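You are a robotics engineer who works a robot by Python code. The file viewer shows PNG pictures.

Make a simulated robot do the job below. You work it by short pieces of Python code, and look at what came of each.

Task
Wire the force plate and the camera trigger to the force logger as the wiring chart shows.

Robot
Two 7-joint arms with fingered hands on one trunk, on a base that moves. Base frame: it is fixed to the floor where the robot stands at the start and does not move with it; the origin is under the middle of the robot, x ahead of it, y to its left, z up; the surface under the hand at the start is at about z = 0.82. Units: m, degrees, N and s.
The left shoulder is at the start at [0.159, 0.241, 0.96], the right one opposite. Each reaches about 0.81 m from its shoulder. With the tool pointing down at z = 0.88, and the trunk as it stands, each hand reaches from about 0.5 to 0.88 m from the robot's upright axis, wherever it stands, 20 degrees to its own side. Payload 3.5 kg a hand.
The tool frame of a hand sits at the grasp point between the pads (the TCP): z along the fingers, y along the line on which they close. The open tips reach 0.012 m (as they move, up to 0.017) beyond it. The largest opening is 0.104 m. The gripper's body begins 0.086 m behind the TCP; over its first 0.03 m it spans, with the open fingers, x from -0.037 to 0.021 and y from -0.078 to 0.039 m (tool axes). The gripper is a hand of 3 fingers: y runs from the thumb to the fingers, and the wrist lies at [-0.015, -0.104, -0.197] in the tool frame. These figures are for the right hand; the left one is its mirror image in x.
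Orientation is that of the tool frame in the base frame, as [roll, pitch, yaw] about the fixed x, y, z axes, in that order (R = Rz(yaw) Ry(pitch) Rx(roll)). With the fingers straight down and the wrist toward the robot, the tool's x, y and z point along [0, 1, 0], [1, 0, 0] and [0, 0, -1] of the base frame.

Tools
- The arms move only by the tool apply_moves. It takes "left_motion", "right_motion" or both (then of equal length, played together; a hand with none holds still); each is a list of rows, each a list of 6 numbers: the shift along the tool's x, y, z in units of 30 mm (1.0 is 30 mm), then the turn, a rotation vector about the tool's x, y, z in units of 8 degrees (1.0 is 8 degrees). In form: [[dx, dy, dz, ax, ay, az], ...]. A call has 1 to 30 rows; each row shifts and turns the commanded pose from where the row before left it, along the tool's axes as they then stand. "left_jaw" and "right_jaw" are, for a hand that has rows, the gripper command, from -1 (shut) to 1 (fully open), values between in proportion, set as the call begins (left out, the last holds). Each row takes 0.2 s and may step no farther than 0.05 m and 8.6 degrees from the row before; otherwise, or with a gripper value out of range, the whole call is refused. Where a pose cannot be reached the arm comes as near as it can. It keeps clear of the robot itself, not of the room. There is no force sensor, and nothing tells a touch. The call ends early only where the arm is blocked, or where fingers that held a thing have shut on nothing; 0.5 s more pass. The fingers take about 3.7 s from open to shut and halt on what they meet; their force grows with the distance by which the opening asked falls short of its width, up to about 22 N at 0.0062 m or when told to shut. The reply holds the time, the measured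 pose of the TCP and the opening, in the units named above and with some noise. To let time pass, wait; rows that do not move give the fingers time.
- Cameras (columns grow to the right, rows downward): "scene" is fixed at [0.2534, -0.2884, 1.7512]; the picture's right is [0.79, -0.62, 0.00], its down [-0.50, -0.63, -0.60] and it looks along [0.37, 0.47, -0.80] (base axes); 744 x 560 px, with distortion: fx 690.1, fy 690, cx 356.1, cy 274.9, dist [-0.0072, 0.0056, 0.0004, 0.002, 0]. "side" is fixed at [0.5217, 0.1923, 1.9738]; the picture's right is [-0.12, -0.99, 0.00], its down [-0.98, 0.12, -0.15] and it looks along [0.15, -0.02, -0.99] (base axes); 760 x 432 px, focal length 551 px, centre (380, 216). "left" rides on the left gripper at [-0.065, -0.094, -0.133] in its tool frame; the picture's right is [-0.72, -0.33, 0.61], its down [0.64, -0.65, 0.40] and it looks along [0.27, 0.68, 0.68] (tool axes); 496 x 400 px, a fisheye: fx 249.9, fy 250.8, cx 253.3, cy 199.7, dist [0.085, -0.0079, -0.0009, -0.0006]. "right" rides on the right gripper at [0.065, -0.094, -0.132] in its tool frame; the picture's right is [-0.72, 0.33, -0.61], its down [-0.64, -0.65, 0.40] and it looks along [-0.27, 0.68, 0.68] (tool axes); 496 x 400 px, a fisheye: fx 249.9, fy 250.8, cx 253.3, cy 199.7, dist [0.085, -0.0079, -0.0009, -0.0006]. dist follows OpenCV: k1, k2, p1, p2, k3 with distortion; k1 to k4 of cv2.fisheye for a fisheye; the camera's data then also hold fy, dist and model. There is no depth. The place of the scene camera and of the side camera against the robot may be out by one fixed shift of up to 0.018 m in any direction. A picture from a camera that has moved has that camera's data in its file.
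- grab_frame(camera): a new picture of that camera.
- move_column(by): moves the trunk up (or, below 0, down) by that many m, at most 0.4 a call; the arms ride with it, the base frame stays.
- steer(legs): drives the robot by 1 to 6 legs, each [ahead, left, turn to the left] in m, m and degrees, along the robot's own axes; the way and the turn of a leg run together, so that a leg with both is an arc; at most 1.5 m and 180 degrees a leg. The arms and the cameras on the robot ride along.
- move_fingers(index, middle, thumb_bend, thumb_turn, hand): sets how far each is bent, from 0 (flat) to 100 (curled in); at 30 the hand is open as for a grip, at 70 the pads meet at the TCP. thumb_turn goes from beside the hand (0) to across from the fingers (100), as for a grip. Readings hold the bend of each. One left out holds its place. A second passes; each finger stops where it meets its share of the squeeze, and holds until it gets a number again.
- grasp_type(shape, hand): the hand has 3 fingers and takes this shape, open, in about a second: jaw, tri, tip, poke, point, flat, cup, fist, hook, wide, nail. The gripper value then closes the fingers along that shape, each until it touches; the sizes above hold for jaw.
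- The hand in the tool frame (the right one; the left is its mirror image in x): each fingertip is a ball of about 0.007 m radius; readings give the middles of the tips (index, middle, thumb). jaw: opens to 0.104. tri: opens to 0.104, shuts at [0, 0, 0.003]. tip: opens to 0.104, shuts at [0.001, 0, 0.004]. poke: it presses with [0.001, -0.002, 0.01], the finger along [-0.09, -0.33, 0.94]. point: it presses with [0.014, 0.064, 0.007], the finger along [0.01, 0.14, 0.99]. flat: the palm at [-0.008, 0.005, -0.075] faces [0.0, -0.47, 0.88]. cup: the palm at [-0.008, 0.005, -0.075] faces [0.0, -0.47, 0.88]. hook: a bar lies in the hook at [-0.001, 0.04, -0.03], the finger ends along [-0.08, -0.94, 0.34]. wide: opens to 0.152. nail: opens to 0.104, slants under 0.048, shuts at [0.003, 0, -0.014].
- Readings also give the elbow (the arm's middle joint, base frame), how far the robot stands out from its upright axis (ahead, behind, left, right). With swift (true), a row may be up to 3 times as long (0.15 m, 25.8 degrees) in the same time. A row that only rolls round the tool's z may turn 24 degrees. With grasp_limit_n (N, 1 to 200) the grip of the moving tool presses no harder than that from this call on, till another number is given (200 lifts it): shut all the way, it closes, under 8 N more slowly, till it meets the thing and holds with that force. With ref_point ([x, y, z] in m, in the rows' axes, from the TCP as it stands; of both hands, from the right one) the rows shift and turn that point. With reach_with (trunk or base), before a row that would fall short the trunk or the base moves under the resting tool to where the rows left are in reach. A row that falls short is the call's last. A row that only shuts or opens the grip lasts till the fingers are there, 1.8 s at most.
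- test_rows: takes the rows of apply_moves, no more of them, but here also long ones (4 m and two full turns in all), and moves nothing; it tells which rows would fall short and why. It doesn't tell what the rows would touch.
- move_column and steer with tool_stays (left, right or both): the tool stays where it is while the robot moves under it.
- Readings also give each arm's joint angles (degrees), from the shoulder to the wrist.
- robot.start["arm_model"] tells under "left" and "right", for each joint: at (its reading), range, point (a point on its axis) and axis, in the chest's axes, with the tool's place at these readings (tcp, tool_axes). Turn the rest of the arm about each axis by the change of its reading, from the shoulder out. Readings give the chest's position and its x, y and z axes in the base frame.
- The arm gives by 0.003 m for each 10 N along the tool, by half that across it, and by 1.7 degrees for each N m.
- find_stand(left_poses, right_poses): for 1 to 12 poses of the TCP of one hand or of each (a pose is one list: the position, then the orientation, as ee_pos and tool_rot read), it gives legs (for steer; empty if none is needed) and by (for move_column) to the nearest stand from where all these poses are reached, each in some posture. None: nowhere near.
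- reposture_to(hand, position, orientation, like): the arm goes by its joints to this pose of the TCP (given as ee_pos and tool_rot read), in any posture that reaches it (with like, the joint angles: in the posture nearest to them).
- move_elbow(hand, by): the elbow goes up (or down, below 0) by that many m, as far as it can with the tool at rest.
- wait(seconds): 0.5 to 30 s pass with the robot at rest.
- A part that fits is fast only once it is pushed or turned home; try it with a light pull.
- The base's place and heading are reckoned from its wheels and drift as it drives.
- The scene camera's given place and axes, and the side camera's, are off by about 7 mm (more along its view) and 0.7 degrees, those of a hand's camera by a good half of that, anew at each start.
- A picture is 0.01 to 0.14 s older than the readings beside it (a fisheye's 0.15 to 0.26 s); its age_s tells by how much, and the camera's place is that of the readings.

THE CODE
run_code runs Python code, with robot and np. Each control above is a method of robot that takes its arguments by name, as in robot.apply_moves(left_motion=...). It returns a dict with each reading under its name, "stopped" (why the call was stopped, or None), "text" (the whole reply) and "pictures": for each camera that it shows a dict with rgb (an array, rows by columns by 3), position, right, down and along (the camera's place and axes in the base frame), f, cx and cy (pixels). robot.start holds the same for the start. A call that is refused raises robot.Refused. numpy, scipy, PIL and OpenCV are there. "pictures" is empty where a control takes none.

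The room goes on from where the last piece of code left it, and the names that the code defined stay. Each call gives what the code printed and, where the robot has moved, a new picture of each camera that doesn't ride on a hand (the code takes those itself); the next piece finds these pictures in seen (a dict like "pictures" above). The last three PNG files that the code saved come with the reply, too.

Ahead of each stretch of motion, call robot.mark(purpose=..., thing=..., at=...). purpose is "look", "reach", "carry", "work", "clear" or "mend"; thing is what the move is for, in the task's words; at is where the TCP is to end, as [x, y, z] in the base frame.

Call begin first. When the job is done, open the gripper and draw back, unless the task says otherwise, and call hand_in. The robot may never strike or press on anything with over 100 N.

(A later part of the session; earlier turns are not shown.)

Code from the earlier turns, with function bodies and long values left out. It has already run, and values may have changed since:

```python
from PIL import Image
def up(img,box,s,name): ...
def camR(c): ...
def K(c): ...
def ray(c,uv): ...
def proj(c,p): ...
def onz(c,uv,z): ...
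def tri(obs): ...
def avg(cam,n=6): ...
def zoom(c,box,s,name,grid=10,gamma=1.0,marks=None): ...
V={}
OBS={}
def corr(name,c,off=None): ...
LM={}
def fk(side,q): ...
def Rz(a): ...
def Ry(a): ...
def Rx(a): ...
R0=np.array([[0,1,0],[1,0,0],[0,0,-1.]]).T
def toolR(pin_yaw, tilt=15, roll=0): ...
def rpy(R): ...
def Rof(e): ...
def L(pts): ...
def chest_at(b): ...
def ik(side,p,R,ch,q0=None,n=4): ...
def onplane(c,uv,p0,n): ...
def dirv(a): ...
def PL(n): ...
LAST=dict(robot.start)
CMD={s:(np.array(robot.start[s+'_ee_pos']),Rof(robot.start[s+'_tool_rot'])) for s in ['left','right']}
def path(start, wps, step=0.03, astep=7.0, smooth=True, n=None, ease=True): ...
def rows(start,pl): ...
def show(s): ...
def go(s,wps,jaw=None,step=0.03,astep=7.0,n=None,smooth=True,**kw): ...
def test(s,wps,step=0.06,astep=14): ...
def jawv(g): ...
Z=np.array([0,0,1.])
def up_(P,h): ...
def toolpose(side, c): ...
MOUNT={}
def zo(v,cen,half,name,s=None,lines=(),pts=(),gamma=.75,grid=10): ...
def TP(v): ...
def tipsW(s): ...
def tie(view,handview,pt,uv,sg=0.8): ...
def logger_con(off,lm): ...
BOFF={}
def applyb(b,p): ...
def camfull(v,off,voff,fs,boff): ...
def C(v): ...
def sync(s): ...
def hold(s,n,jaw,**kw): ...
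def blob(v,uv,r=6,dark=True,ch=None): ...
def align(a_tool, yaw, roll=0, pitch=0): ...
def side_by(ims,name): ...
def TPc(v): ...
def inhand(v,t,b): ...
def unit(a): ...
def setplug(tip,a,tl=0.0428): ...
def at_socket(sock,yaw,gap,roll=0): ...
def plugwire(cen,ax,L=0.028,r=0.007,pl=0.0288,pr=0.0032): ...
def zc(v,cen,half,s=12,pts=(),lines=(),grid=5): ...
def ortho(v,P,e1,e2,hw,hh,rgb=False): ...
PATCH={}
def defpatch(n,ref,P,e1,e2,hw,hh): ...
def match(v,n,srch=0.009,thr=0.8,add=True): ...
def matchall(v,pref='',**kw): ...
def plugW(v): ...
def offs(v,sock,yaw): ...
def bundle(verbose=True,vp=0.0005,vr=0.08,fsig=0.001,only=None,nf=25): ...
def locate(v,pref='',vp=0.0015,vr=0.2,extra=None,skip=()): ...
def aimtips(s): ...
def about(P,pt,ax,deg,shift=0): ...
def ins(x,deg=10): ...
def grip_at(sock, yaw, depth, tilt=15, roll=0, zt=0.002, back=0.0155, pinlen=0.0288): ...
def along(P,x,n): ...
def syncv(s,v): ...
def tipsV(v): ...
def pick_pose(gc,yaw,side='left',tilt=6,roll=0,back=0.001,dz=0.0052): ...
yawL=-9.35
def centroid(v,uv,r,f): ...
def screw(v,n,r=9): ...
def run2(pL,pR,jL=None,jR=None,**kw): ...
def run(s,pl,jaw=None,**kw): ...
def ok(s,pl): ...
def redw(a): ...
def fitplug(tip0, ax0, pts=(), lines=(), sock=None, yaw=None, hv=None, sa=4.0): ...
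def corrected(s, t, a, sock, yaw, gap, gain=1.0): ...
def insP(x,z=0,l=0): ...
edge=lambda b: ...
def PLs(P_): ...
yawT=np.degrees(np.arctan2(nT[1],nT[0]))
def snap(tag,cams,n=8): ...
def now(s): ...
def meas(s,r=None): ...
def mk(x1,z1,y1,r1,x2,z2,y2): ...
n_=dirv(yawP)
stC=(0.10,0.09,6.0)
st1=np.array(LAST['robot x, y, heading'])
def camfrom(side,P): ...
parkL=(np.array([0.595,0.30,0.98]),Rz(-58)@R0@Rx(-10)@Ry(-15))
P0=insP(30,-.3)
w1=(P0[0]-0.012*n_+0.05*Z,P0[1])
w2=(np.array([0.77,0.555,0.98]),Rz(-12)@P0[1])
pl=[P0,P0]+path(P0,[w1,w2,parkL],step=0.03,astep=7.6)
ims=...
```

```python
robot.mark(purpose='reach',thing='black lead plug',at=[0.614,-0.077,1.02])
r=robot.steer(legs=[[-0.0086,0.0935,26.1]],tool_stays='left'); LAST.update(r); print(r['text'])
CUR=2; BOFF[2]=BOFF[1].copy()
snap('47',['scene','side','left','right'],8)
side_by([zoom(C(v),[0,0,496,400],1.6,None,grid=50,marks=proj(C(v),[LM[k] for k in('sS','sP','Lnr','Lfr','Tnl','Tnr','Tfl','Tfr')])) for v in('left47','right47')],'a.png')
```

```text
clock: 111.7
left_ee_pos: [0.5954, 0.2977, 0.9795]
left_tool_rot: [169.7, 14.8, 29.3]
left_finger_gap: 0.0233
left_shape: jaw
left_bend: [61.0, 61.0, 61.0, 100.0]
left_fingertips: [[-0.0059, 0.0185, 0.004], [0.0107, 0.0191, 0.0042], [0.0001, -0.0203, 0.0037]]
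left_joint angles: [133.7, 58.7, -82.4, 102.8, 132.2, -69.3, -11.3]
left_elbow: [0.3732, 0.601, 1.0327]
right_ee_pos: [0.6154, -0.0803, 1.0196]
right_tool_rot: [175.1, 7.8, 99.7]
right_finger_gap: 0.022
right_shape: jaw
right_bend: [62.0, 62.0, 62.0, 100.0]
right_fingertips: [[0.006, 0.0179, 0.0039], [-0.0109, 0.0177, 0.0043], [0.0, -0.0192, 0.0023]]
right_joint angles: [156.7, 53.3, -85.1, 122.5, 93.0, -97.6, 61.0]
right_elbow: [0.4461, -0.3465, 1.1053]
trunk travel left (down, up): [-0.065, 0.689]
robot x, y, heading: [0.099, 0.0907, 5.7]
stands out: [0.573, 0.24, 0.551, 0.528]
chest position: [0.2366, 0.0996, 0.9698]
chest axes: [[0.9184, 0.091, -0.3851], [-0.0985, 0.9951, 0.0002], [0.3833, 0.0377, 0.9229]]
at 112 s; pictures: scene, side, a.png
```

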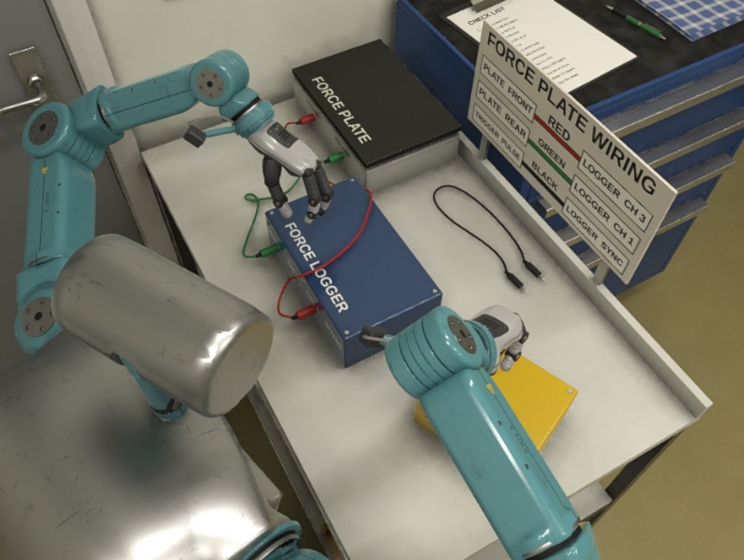

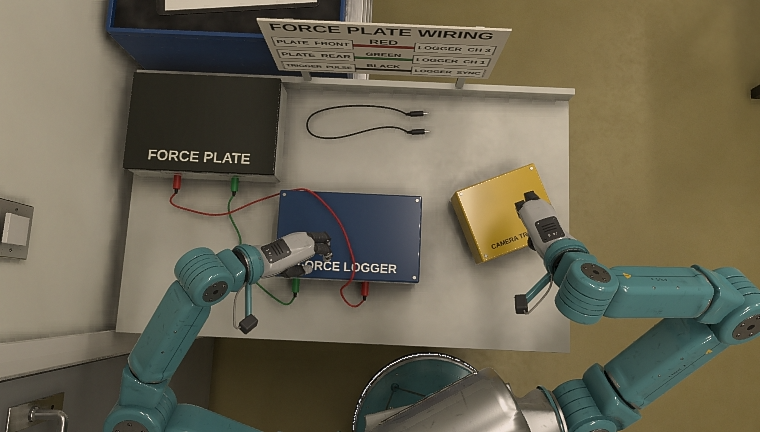

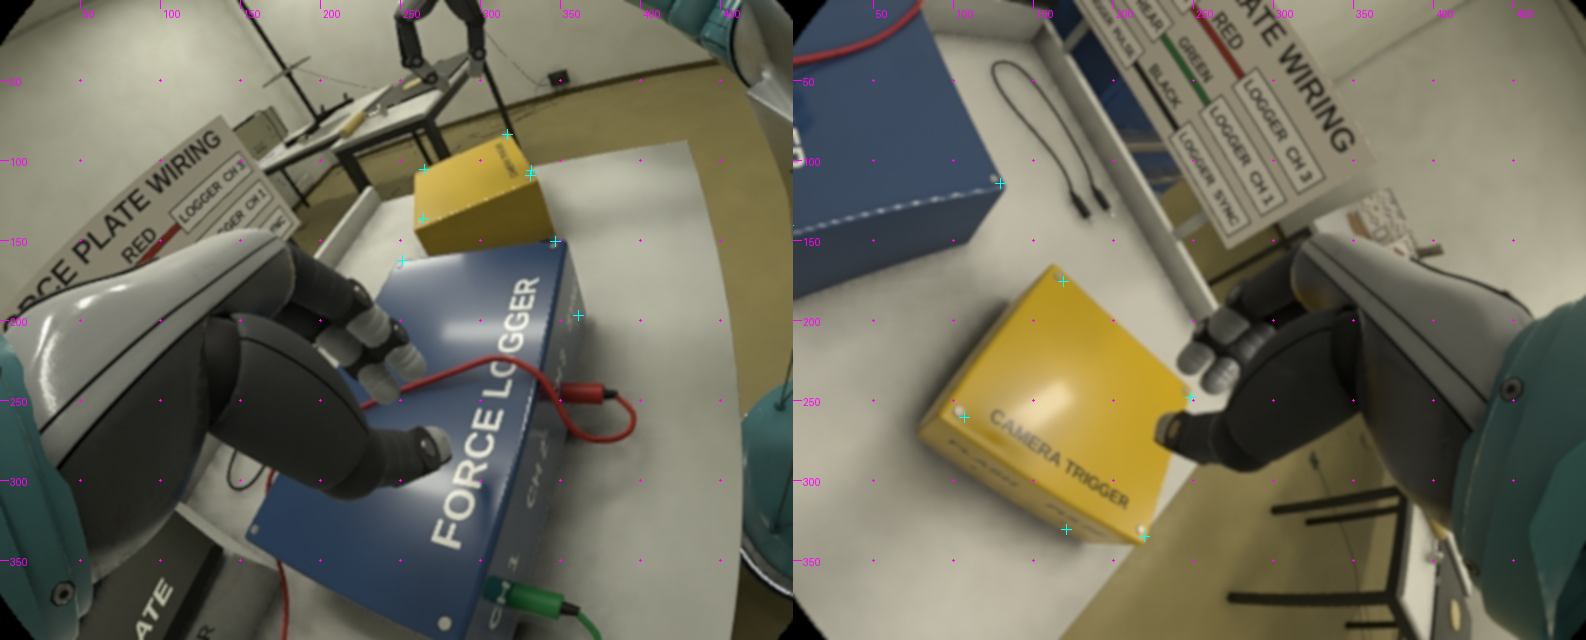

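```python
locate('left47','xL,yL,xT,yT',vp=0.005,vr=0.5)
locate('right47','xL,xT,yT',vp=0.005,vr=0.5)
for v,ks in (('left47',['Lnr','Lfr','Lnl','Lfl']),('right47',['Lfr','Tnl','Tnr','Tfl'])):
    for k in ks:
        u=blob(v,LM[k],r=4,dark=False,ch=(2 if k[0]=='T' else 0)); print(v,k,u,np.round(proj(C(v),LM[k]),1))
        if np.linalg.norm(np.array(u)-proj(C(v),LM[k]))<2: OBS[v][k]=u
OBS.pop('left46',None)
bundle(vp=0.001,vr=0.12,only=['s','T','Ln','Lf','yT','xT','b'])
print({k:(PATCH[k][0],PATCH[k][3:]) for k in PATCH})
```

```text
left47 ['xL0', 'xL1', 'xL3', 'yL2', 'yL1'] cost 2.2 fit-reported [-0.   0.6 -0. ] [0.33 0.45 0.63]
right47 ['xT1', 'yTP', 'yTF'] cost 1.2 fit-reported [0.4 1.7 1.3] [-0.34  0.23  0.36]
left47 Lnr (np.float64(345.67), np.float64(153.07)) [345.9 152.9]
left47 Lfr (np.float64(253.31), np.float64(164.87)) [249.6 165.4]
left47 Lnl (np.float64(277.92), np.float64(389.06)) [277.6 388.9]
left47 Lfl (np.float64(155.76), np.float64(325.28)) [158.9 330.3]
right47 Lfr (np.float64(126.39), np.float64(99.67)) [125.9 111.2]
right47 Tnl (np.float64(103.5), np.float64(256.46)) [104.1 256.2]
right47 Tnr (np.float64(217.41), np.float64(330.36)) [217.1 330.2]
right47 Tfl (np.float64(168.39), np.float64(169.43)) [165.9 172.2]
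cost 80.8
scene [ -0.6  -2.2 -17.1] [-0.89 -0.3   0.1 ]
side [0.6 1.  3.4] [-0.22  0.05  0.03]
left [ 2.9 -1.3  5.6] [ 0.23 -0.19  0.12]
right [ -0.9  -0.5 -11. ] [-0.14  0.1   0.16]
left36 [ 0.4  9.6 -1.6] [-0.07  0.21 -0.08]
left40 [-4.9  8.1 -0.9] [-0.    0.   -0.01]
left47 [ 0.4  0.7 -0.2] [0.01 0.09 0.04]
right47 [0.7 1.2 0.3] [0.04 0.01 0.01]
stand 1 [ 1.3  1.2 -0.2] [-0.01  0.01  0.61]
stand 2 [0.3 2.7 0. ] [ 0.   -0.   -0.19]
Lfl [0.7411 0.354  0.9106] [0.6 0.6 0.7] {'side0': 0.1, 'scene0': 0.0, 'left0': 0.2, 'right0': 0.1}
Lfr [0.6983 0.0975 0.9107] [0.6 0.5 0.7] {'side0': 0.1, 'scene0': 0.0, 'left0': 0.2, 'right0': 0.2, 'left36': 0.0}
Lnl [0.593  0.3785 0.9106] [0.5 0.5 0.7] {'side0': 0.3, 'scene0': 0.1, 'left0': 0.1, 'left15': 0.2, 'left47': 0.1}
Lnr [0.5504 0.122  0.9106] [0.5 0.4 0.7] {'side0': 0.2, 'scene0': 0.2, 'left0': 0.2, 'right0': 0.1, 'left1': 0.2, 'right35': 0.0, 'left47': 0.1}
Tfl [0.7023 0.0087 0.9004] [0.6 0.5 0.8] {'side0': 0.4, 'scene0': 0.3, 'left0': 0.1, 'right0': 0.2, 'left36': 0.1}
Tfr [ 0.7376 -0.1375  0.9004] [0.7 0.6 0.8] {'side0': 0.2, 'scene0': 0.2, 'left0': 0.3, 'right0': 0.1, 'right24': 0.2, 'left36': 0.1}
Tnl [ 0.5762 -0.022   0.9004] [0.6 0.4 0.8] {'side0': 0.1, 'left0': 0.1, 'right0': 0.2, 'scene24': 0.1, 'right35': 0.4, 'right47': 0.1}
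Tnr [ 0.6113 -0.1678  0.9003] [0.7 0.6 0.8] {'side0': 0.1, 'scene0': 0.1, 'left0': 0.6, 'right0': 0.1, 'right35': 0.2, 'right47': 0.2}
b1c [0.9021 0.0665 0.8252] [1.  0.6 1.2] {'side0': 0.3, 'scene0': 0.2, 'left0': 0.1, 'right0': 0.4}
b2c [0.8612 0.0687 0.8259] [1.  0.6 1.2] {'side0': 0.1, 'scene0': 0.3, 'left0': 0.1, 'right0': 0.2}
s2 [0.5673 0.2868 0.8517] [0.5 0.4 0.7] {'left0': 0.5, 'left1': 0.1, 'left2': 0.1, 'left3': 0.1, 'left15': 0.1}
s3 [0.5557 0.2176 0.8516] [0.5 0.4 0.7] {'left0': 0.2, 'left1': 0.0, 'left2': 0.1, 'left3': 0.1, 'left15': 0.1, 'right27': 0.5}
sF [0.8184 0.5789 0.8533] [0.8 0.9 1. ] {'side0': 0.8, 'scene0': 0.2, 'left1': 0.2, 'left4': 0.1, 'left40': 0.1}
sP [ 0.5925 -0.1364  0.8511] [1.  0.6 1.6] {'right0': 0.3, 'scene24': 0.2, 'right35': 0.0}
sR [0.7987 0.4605 0.8533] [0.6 0.7 1. ] {'side0': 0.1, 'scene0': 0.1, 'right0': 0.1, 'left4': 0.1, 'left5': 0.2, 'left6': 0.2}
sS [0.5443 0.1485 0.8516] [0.5 0.5 0.7] {'left1': 0.1, 'left2': 0.0, 'left3': 0.1, 'left15': 0.3, 'right27': 0.1}
xT0 [ 0.5958 -0.0597  0.8995] [0.6 0.4 0.8] {'side0': 0.0, 'left0': 0.0, 'right0': 0.1, 'left1': 0.0, 'scene24': 0.1, 'right35': 0.1}
xT1 [ 0.6118 -0.1254  0.8993] [0.7 0.5 0.8] {'side0': 0.0, 'scene0': 0.1, 'left0': 0.1, 'right35': 0.0, 'right47': 0.1}
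yTF [ 0.5756 -0.0636  0.8691] [0.7 0.5 1.2] {'right0': 0.1, 'scene24': 0.0, 'right35': 0.2, 'right47': 0.2}
yTP [ 0.5933 -0.1365  0.8689] [0.8 0.5 1.1] {'right0': 0.1, 'scene24': 0.1, 'right35': 0.1, 'right47': 0.0}
{'xP0': ('side0', (0.026, 0.016)), 'xP1': ('side0', (0.026, 0.016)), 'xP2': ('side0', (0.026, 0.016)), 'xP3': ('side0', (0.026, 0.016)), 'xL0': ('side0', (0.025, 0.014)), 'xL1': ('side0', (0.025, 0.014)), 'xL2': ('side0', (0.025, 0.014)), 'xL3': ('side0', (0.025, 0.014)), 'xT0': ('side0', (0.028, 0.01)), 'xT1': ('side0', (0.028, 0.01)), 'yL2': ('left2', (0.027, 0.011)), 'yL3': ('left2', (0.027, 0.011)), 'yLS': ('left2', (0.027, 0.011)), 'yPR': ('left4', (0.027, 0.01)), 'yPF': ('left4', (0.033, 0.01)), 'yL1': ('left15', (0.025, 0.011)), 'yTP': ('right35', (0.031, 0.009)), 'yTF': ('right35', (0.031, 0.009)), 'xP4': ('side0', (0.018, 0.013))}
at 112 s; pictures: none, as the robot has not moved
```

```python
syncv('right','right47'); syncv('left','left47')
b2=np.array([0.8612,0.0687,0.8265])
G=pick_pose(b2,-94,tilt=7,roll=-2,back=0.0052,dz=0.007)
pre=up_(G,0.028)
pl=path(CMD['right'],[(G[0]+[-0.04,-0.01,0.13],G[1]),pre],step=0.03)+[pre,pre]
if ok('right',pl+[G]):
    robot.mark(purpose='reach',thing='black lead plug for the trigger PULSE socket',at=[float(x) for x in G[0]])
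    run('right',pl,jawv(0.021))
    snap('48',['scene','side','right'],8)
    zoom(C('right48'),[0,0,496,400],2,'a.png',grid=50)
    zo('right48',b2+[0.01,0,0],50,'b.png',lines=plugwire(b2,dirv(-94),L=0.0275,r=0.0055,pl=0.014,pr=0.00175)+plugwire(np.array([.9021,.0665,.8265]),dirv(-94),L=0.0275,r=0.0055,pl=0.014,pr=0.00175))
```

```text
right 16 every row is in reach
right pos [0.8616 0.0739 0.8627] err mm [0.  0.  1.2] rot err [-0.01 -0.11  0.17] gap 0.022 bend [62.0, 62.0, 62.0, 100.0] tips [[0.006, 0.0179, 0.0039], [-0.0109, 0.0177, 0.0043], [0.0, -0.0192, 0.0023]] q [128.4, 6.1, -99.3, 53.1, 74.4, -78.7, 55.4] elb [0.5709, -0.1105, 1.0396] chest [0.2367, 0.1015, 0.9696] t 114.9
at 115 s; pictures: scene, side, a.png, b.png
```

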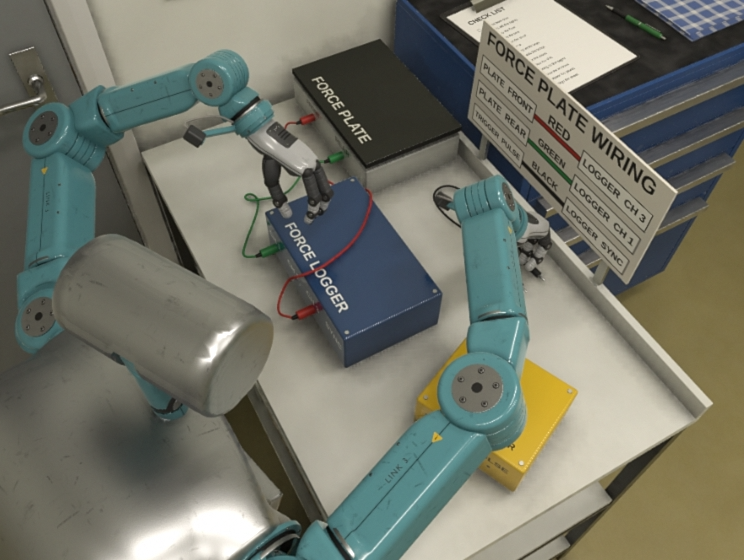

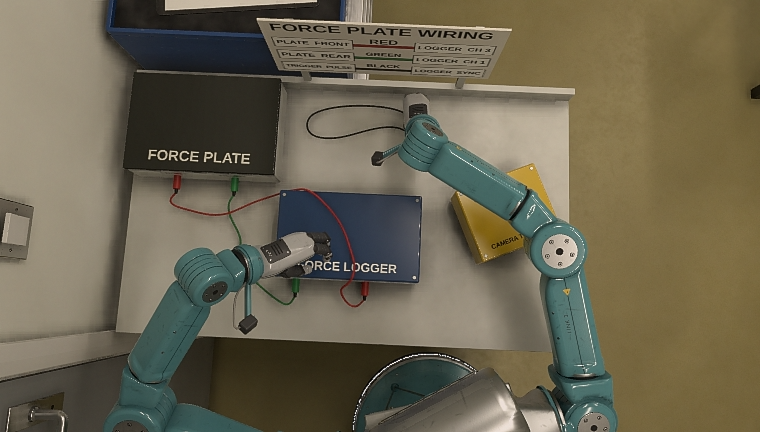

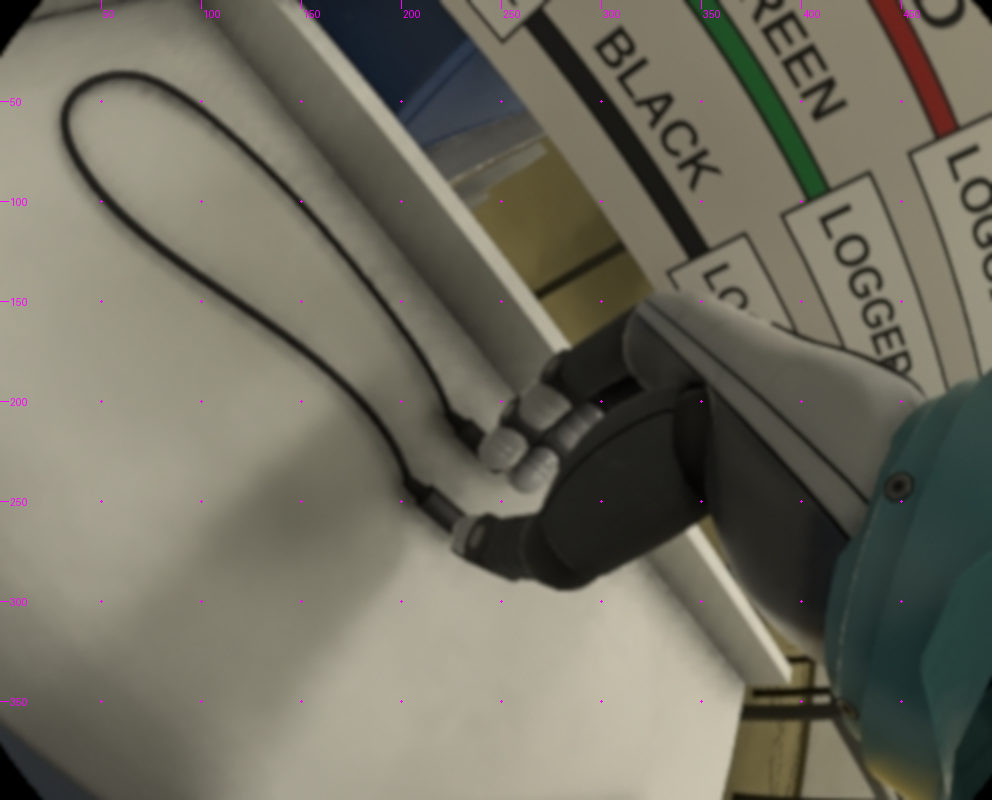

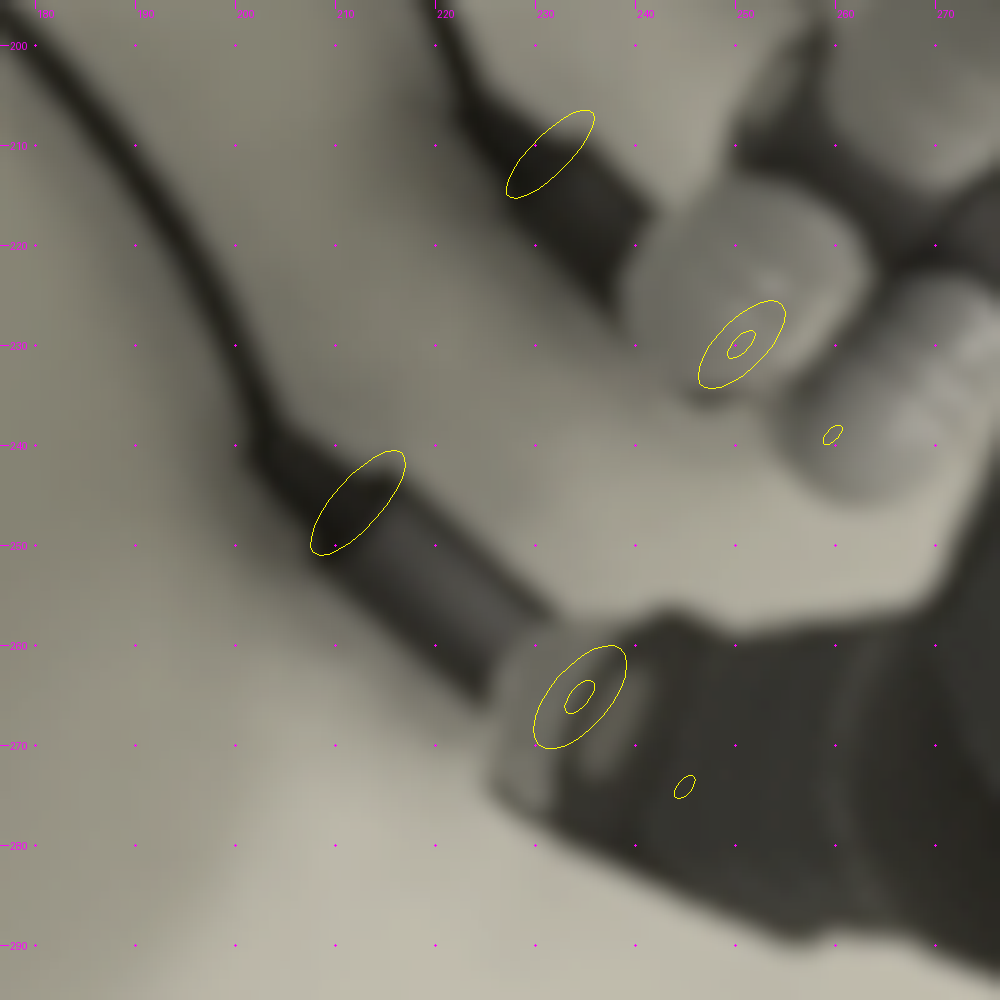

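```python
print(TPc('right48')[0])
G=(G[0]+[-0.0003,0,-0.001],G[1])
run('right',path(CMD['right'],[G],step=0.012,n=3)+[G])
snap('49',['scene','right'],8); print(TPc('right49')[0]); print(np.round(tipsV('right49'),4))
BW=dict(L=0.0275,r=0.0055,pl=0.014,pr=0.00175)
zo('right49',b2+[0.0,0,0],45,'a.png',lines=plugwire(b2,dirv(-94),**BW),pts=tipsV('right49'))
b1=np.array([.9021,.0665,.8265])
side_by([zc(v,(b1+b2)/2+[0,-0.005,0],24,s=11,pts=[b+d*dirv(-94) for b in(b1,b2) for d in(-0.01375,0.01375,0.02775)]) for v in('side46','scene46','right47')],'b.png')
```

```text
[0.86100972 0.07322654 0.86293702]
right pos [0.8594 0.0725 0.8344] err mm [-1.9 -1.4  1.9] rot err [-0.01 -0.11  0.17] gap 0.022 bend [62.0, 62.0, 62.0, 100.0] tips [[0.006, 0.0179, 0.0039], [-0.0109, 0.0177, 0.0043], [0.0, -0.0192, 0.0023]] q [126.4, 7.3, -101.9, 56.2, 73.5, -76.0, 58.7] elb [0.5726, -0.1162, 1.0306] chest [0.2356, 0.1011, 0.9713] t 116.0
[0.86086544 0.0725345  0.83336815]
[[0.8789 0.0768 0.8282]
 [0.8777 0.06   0.8298]
 [0.8416 0.0736 0.8317]]
at 116 s; pictures: scene, side, a.png, b.png
```

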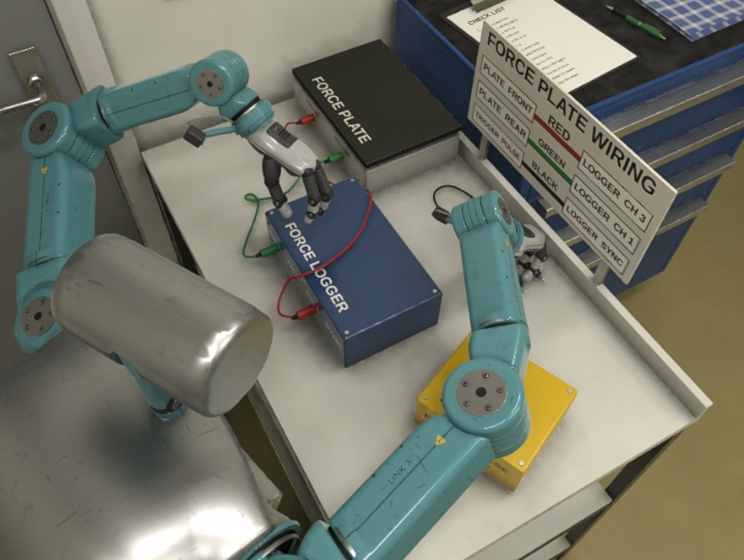

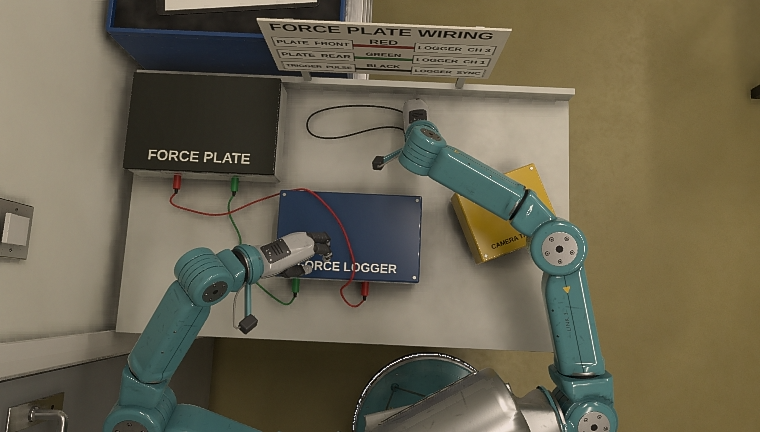

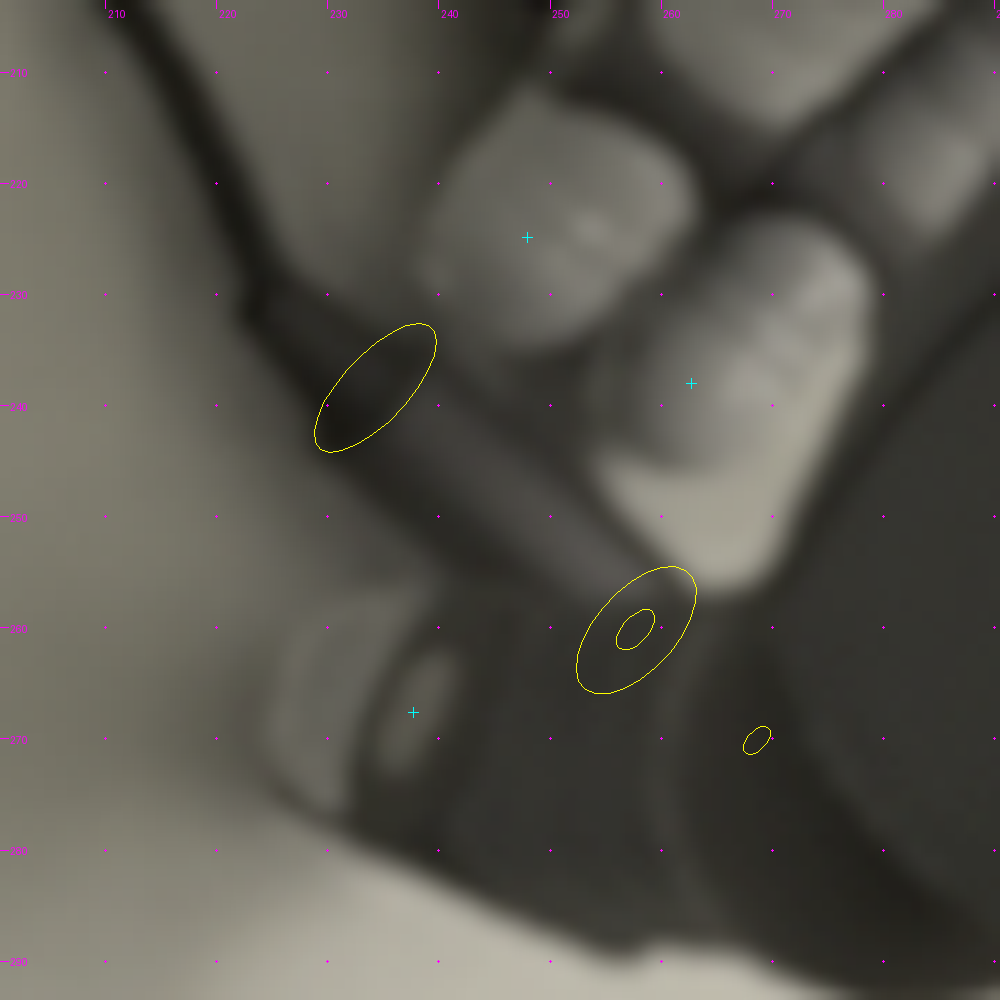

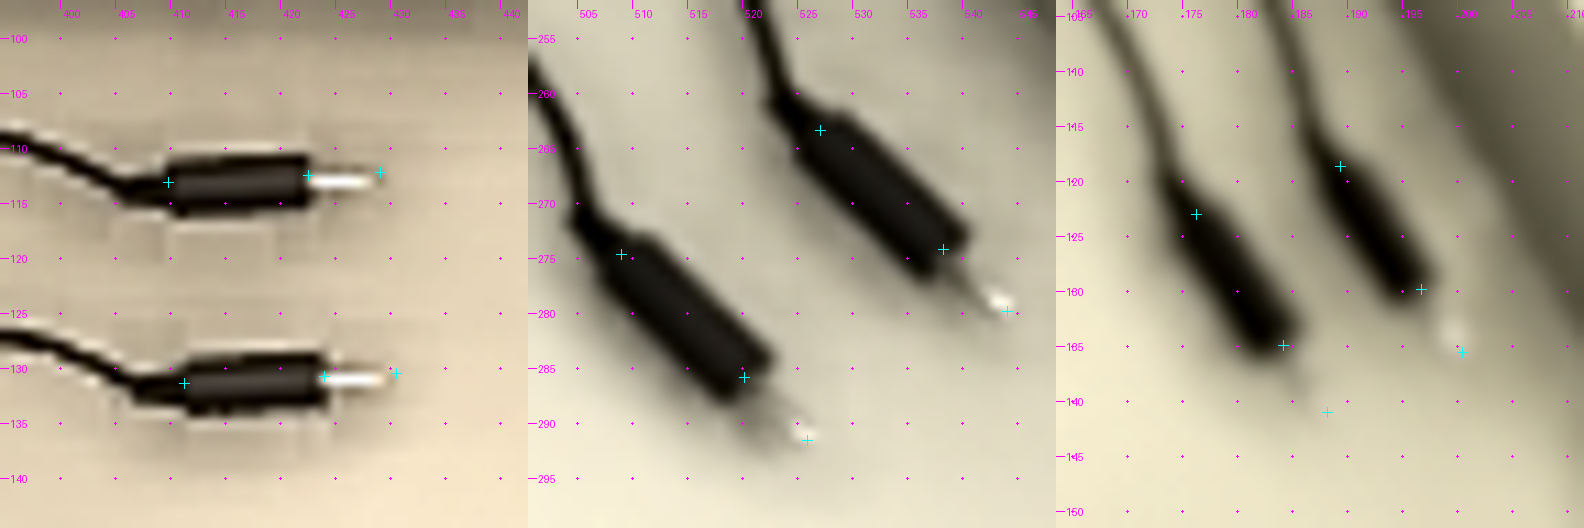

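```python
G=(G[0]-0.003*dirv(-94)+[0,0,-0.0012],G[1])
run('right',[G,G])
run('right',[G],-1)
snap('50',['scene','right'],8); print(TPc('right50')[0]); print(np.round(tipsV('right50'),4))
side_by([zo('right50',b2,40,None,s=10,lines=plugwire(b2,dirv(-94),**BW),pts=tipsV('right50')),zc('scene50',b2,30,s=12,pts=[b2+d*dirv(-94) for d in(-0.01375,0.01375,0.02775)])],'a.png')
```

```text
right pos [0.8606 0.0766 0.833 ] err mm [-0.9 -0.3  1.7] rot err [-0.01 -0.11  0.17] gap 0.022 bend [62.0, 62.0, 62.0, 100.0] tips [[0.0063, 0.0169, 0.0042], [-0.0109, 0.0177, 0.0043], [0.0, -0.0192, 0.0023]] q [126.2, 6.5, -101.8, 55.3, 73.4, -75.9, 58.6] elb [0.5719, -0.1166, 1.026] chest [0.2357, 0.101, 0.9713] t 116.7
right pos [0.8605 0.0766 0.8338] err mm [-1.  -0.3  2.5] rot err [-0.01 -0.11  0.17] gap 0.0049 bend [69.0, 69.0, 68.0, 100.0] tips [[0.0066, 0.0089, 0.0036], [-0.0097, 0.0081, 0.0037], [0.0, -0.0103, 0.0032]] q [126.2, 6.5, -101.8, 55.2, 73.5, -76.0, 58.5] elb [0.5719, -0.1166, 1.026] chest [0.2355, 0.1011, 0.9713] t 118.2
[0.86025034 0.07593385 0.83405231]
[[0.8694 0.0814 0.8294]
 [0.8676 0.0653 0.8313]
 [0.8498 0.0763 0.8312]]
at 118 s; pictures: scene, side, a.png
```

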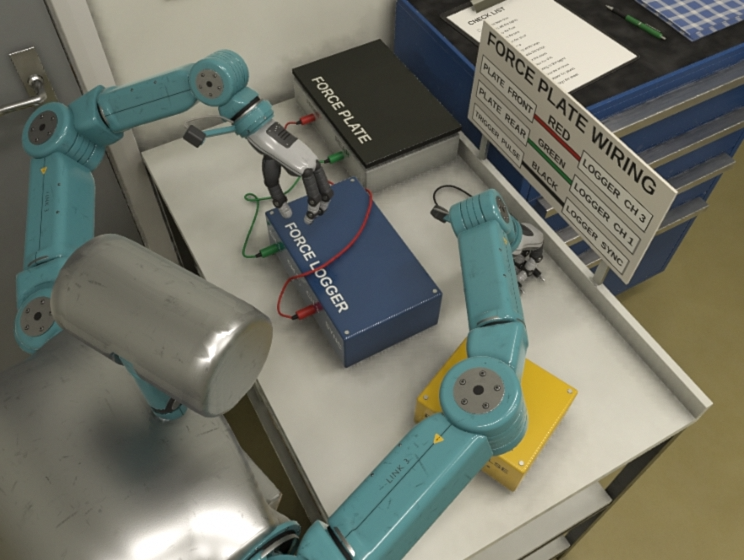

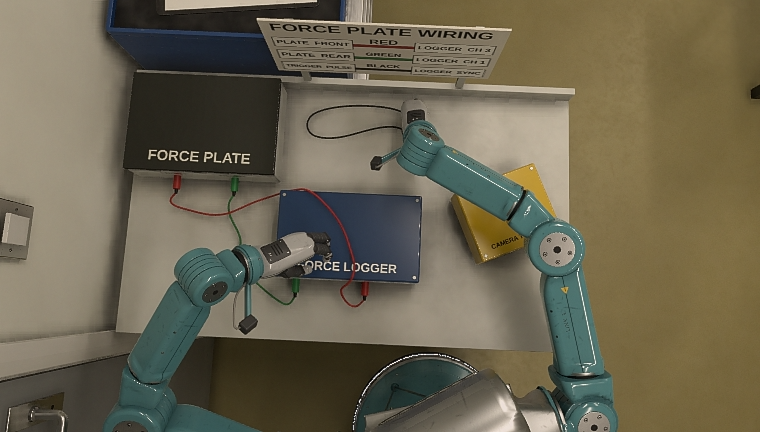

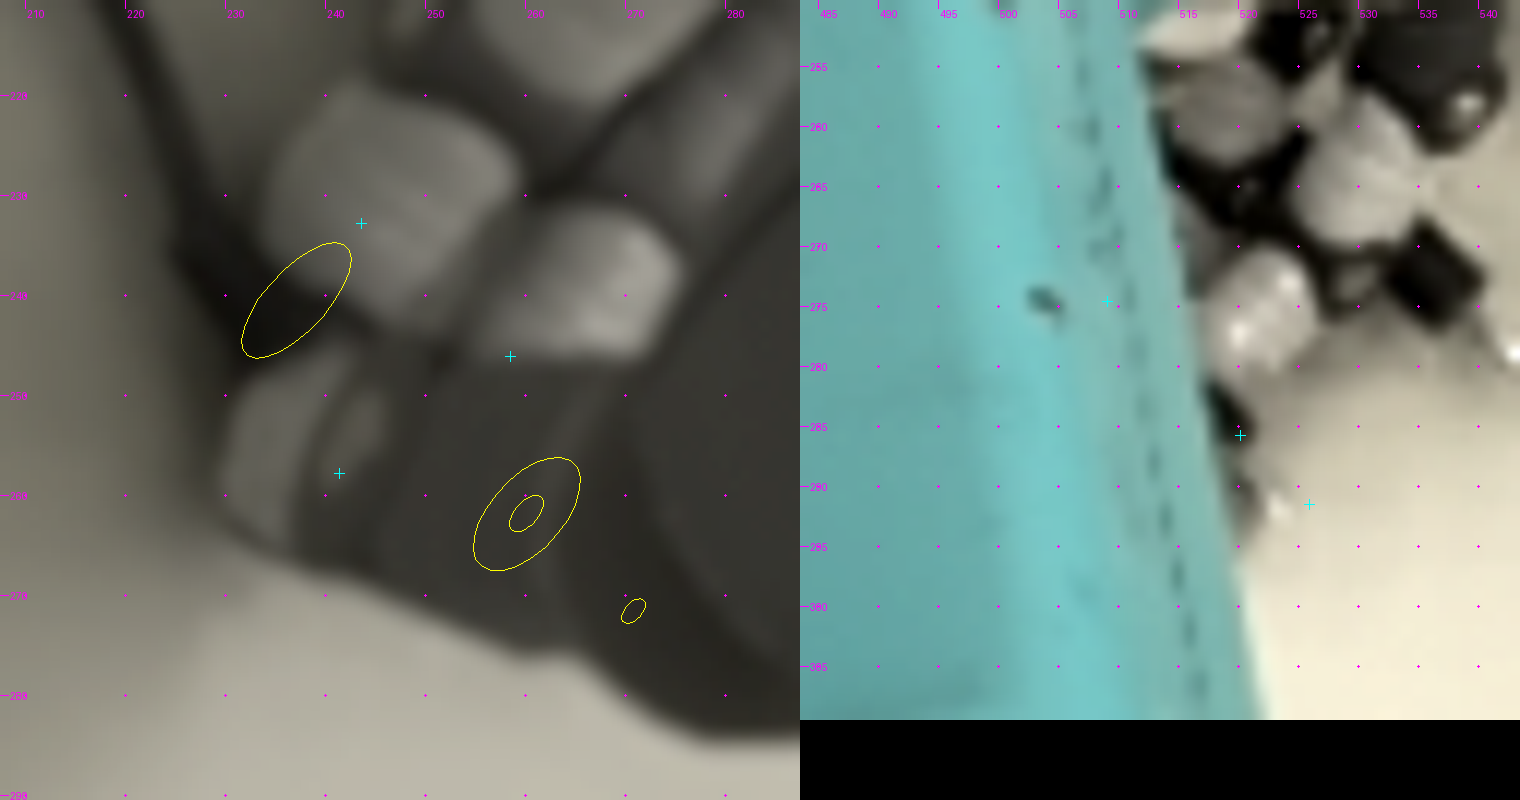

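```python
Pp=grip_at(LM['sP'],yawT,-0.012,7,-2,pinlen=0.014,back=0.021)
robot.mark(purpose='carry',thing='black lead plug to the trigger PULSE socket',at=[float(x) for x in Pp[0]])
run('right',[up_(G,h) for h in(0.006,0.014,0.024,0.036,0.04,0.04)])
snap('51',['scene','right','side'],8); print(TPc('right51')[0]); print(np.round(tipsV('right51'),4))
d=TPc('right51')[0]-TPc('right50')[0]
side_by([zo('right51',b2+d,40,None,s=10,lines=plugwire(b2+d,dirv(-94),**BW),pts=tipsV('right51')),zc('scene51',b2+d,30,s=12,pts=[b2+d+k*dirv(-94) for k in(-0.01375,0.01375,0.02775)])],'a.png')
```

```text
STOPPED stopped in row 5 (right hand): the held thing left the tool; the commanded pose is now the measured one
right pos [0.8602 0.0767 0.8714] err mm [-1.3 -0.2  0.1] rot err [ 0.09 -0.12  0.07] gap 0.0 bend [70.0, 71.0, 70.0, 100.0] tips [[0.0058, 0.0046, 0.0042], [-0.0113, 0.0032, 0.0026], [0.0006, -0.0055, 0.003]] q [128.9, 5.4, -99.2, 51.8, 75.0, -79.1, 54.7] elb [0.5662, -0.1087, 1.0442] chest [0.2357, 0.1011, 0.9713] t 119.5
[0.86082711 0.07581361 0.87088257]
[[0.8656 0.0807 0.8659]
 [0.8632 0.0641 0.8696]
 [0.8553 0.0764 0.868 ]]
at 120 s; pictures: scene, side, a.png
```

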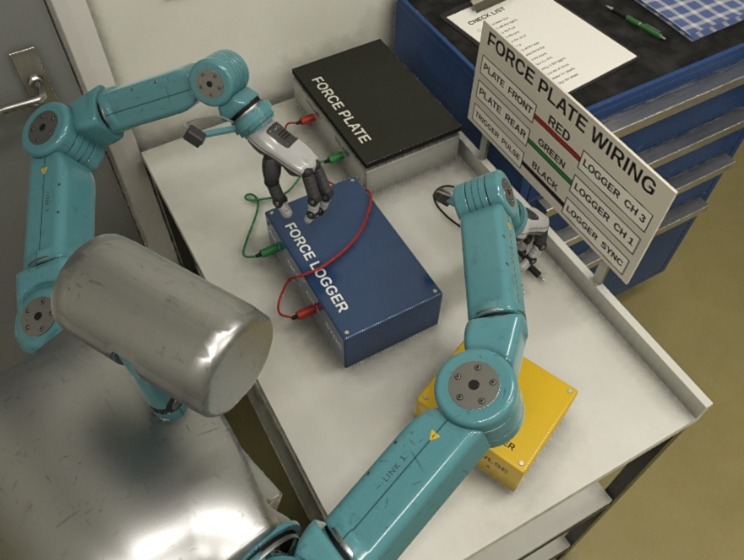

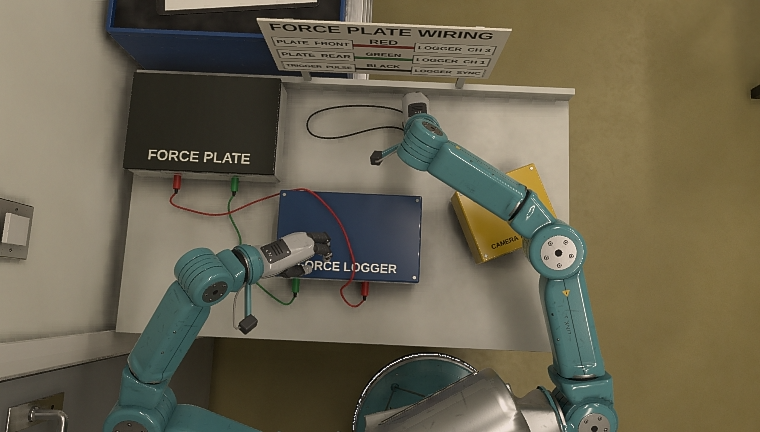

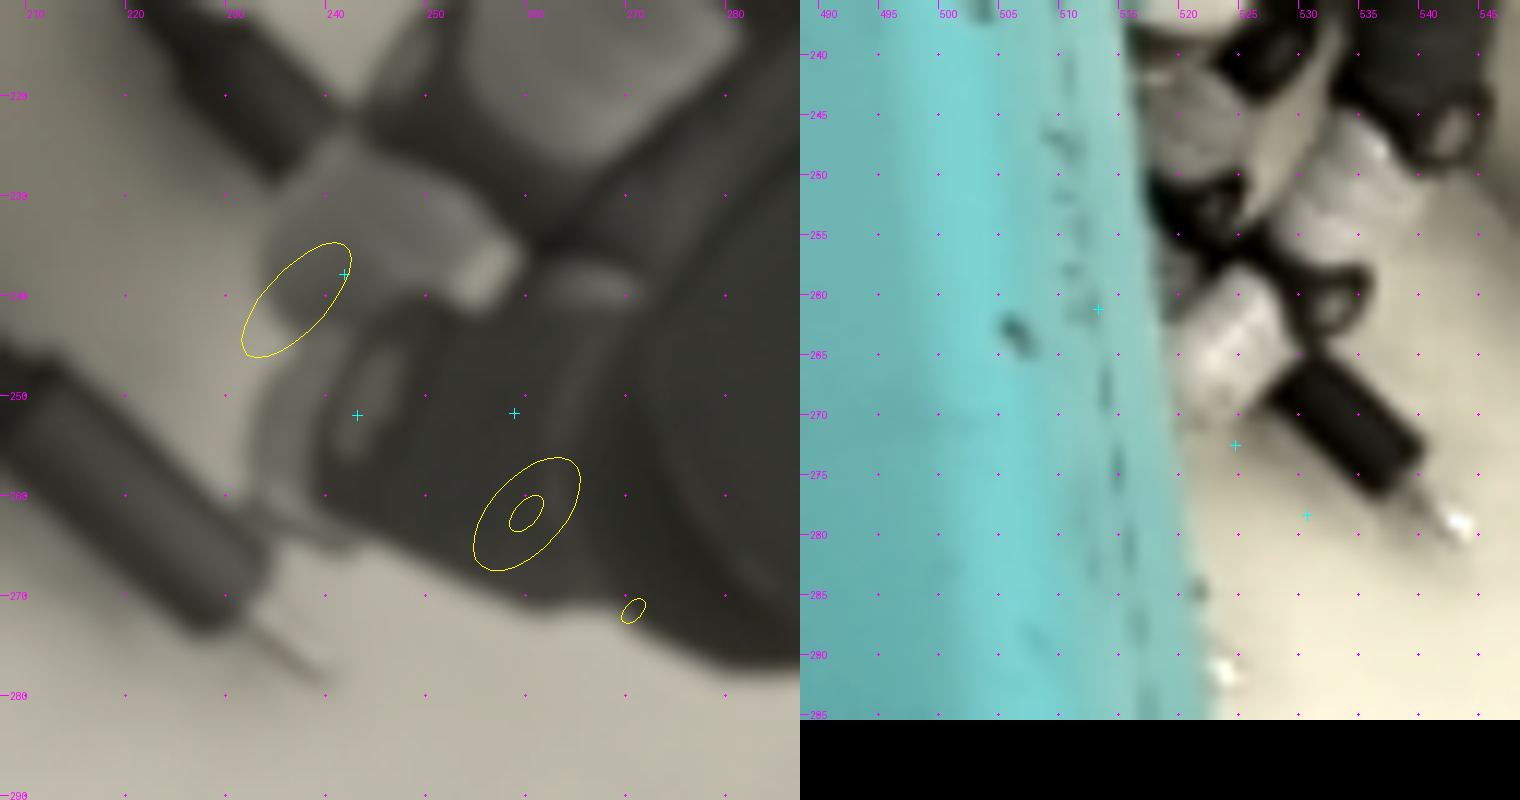

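```python
syncv('right','right51')
robot.mark(purpose='mend',thing='black lead plug, grip anew with the nails',at=[0.859,0.07,0.825])
r=robot.grasp_type(shape='nail',hand='right'); LAST.update(r); show('right')
P=up_(CMD['right'],-0.010)
run('right',[P]*1,jawv(0.022))
snap('52',['scene','right','left'],8); print(TPc('right52')[0]); print(np.round(tipsV('right52'),4))
side_by([zoom(C('right52'),[150,120,400,340],4,None,grid=10,gamma=.7,marks=proj(C('right52'),tipsV('right52'))),zc('scene52',TPc('right52')[0]+0.02*Z,45,s=8,pts=tipsV('right52'))],'a.png')
zoom(C('left47'),[230,0,330,80],10,'b.png',gamma=.7)
```

```text
right pos [0.8602 0.0767 0.8713] err mm [-0.6  0.9  0.4] rot err [-0.05 -0.09  0.07] gap 0.0975 bend [31.0, 92.0, 32.0, 100.0] tips [[0.0013, 0.0573, 0.0036], [-0.0086, -0.0037, -0.0467], [0.0004, -0.0541, 0.003]] q [128.9, 5.4, -99.2, 51.8, 74.9, -79.1, 54.7] elb [0.5662, -0.1087, 1.0442] chest [0.2358, 0.1011, 0.9713] t 120.4
right pos [0.8603 0.0761 0.8613] err mm [-0.5  0.3  0.4] rot err [-0.05 -0.09  0.07] gap 0.0603 bend [52.0, 93.0, 38.0, 100.0] tips [[0.0008, 0.0354, -0.0044], [-0.0094, -0.003, -0.0469], [0.001, -0.0372, -0.0038]] q [128.1, 5.8, -99.5, 52.9, 74.2, -78.5, 55.7] elb [0.5724, -0.1105, 1.0395] chest [0.2357, 0.1011, 0.9713] t 121.3
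[0.8613483  0.07680939 0.85996416]
[[0.8969 0.0757 0.863 ]
 [0.8597 0.0733 0.9077]
 [0.8245 0.0808 0.8649]]
at 122 s; pictures: scene, side, a.png, b.png
```

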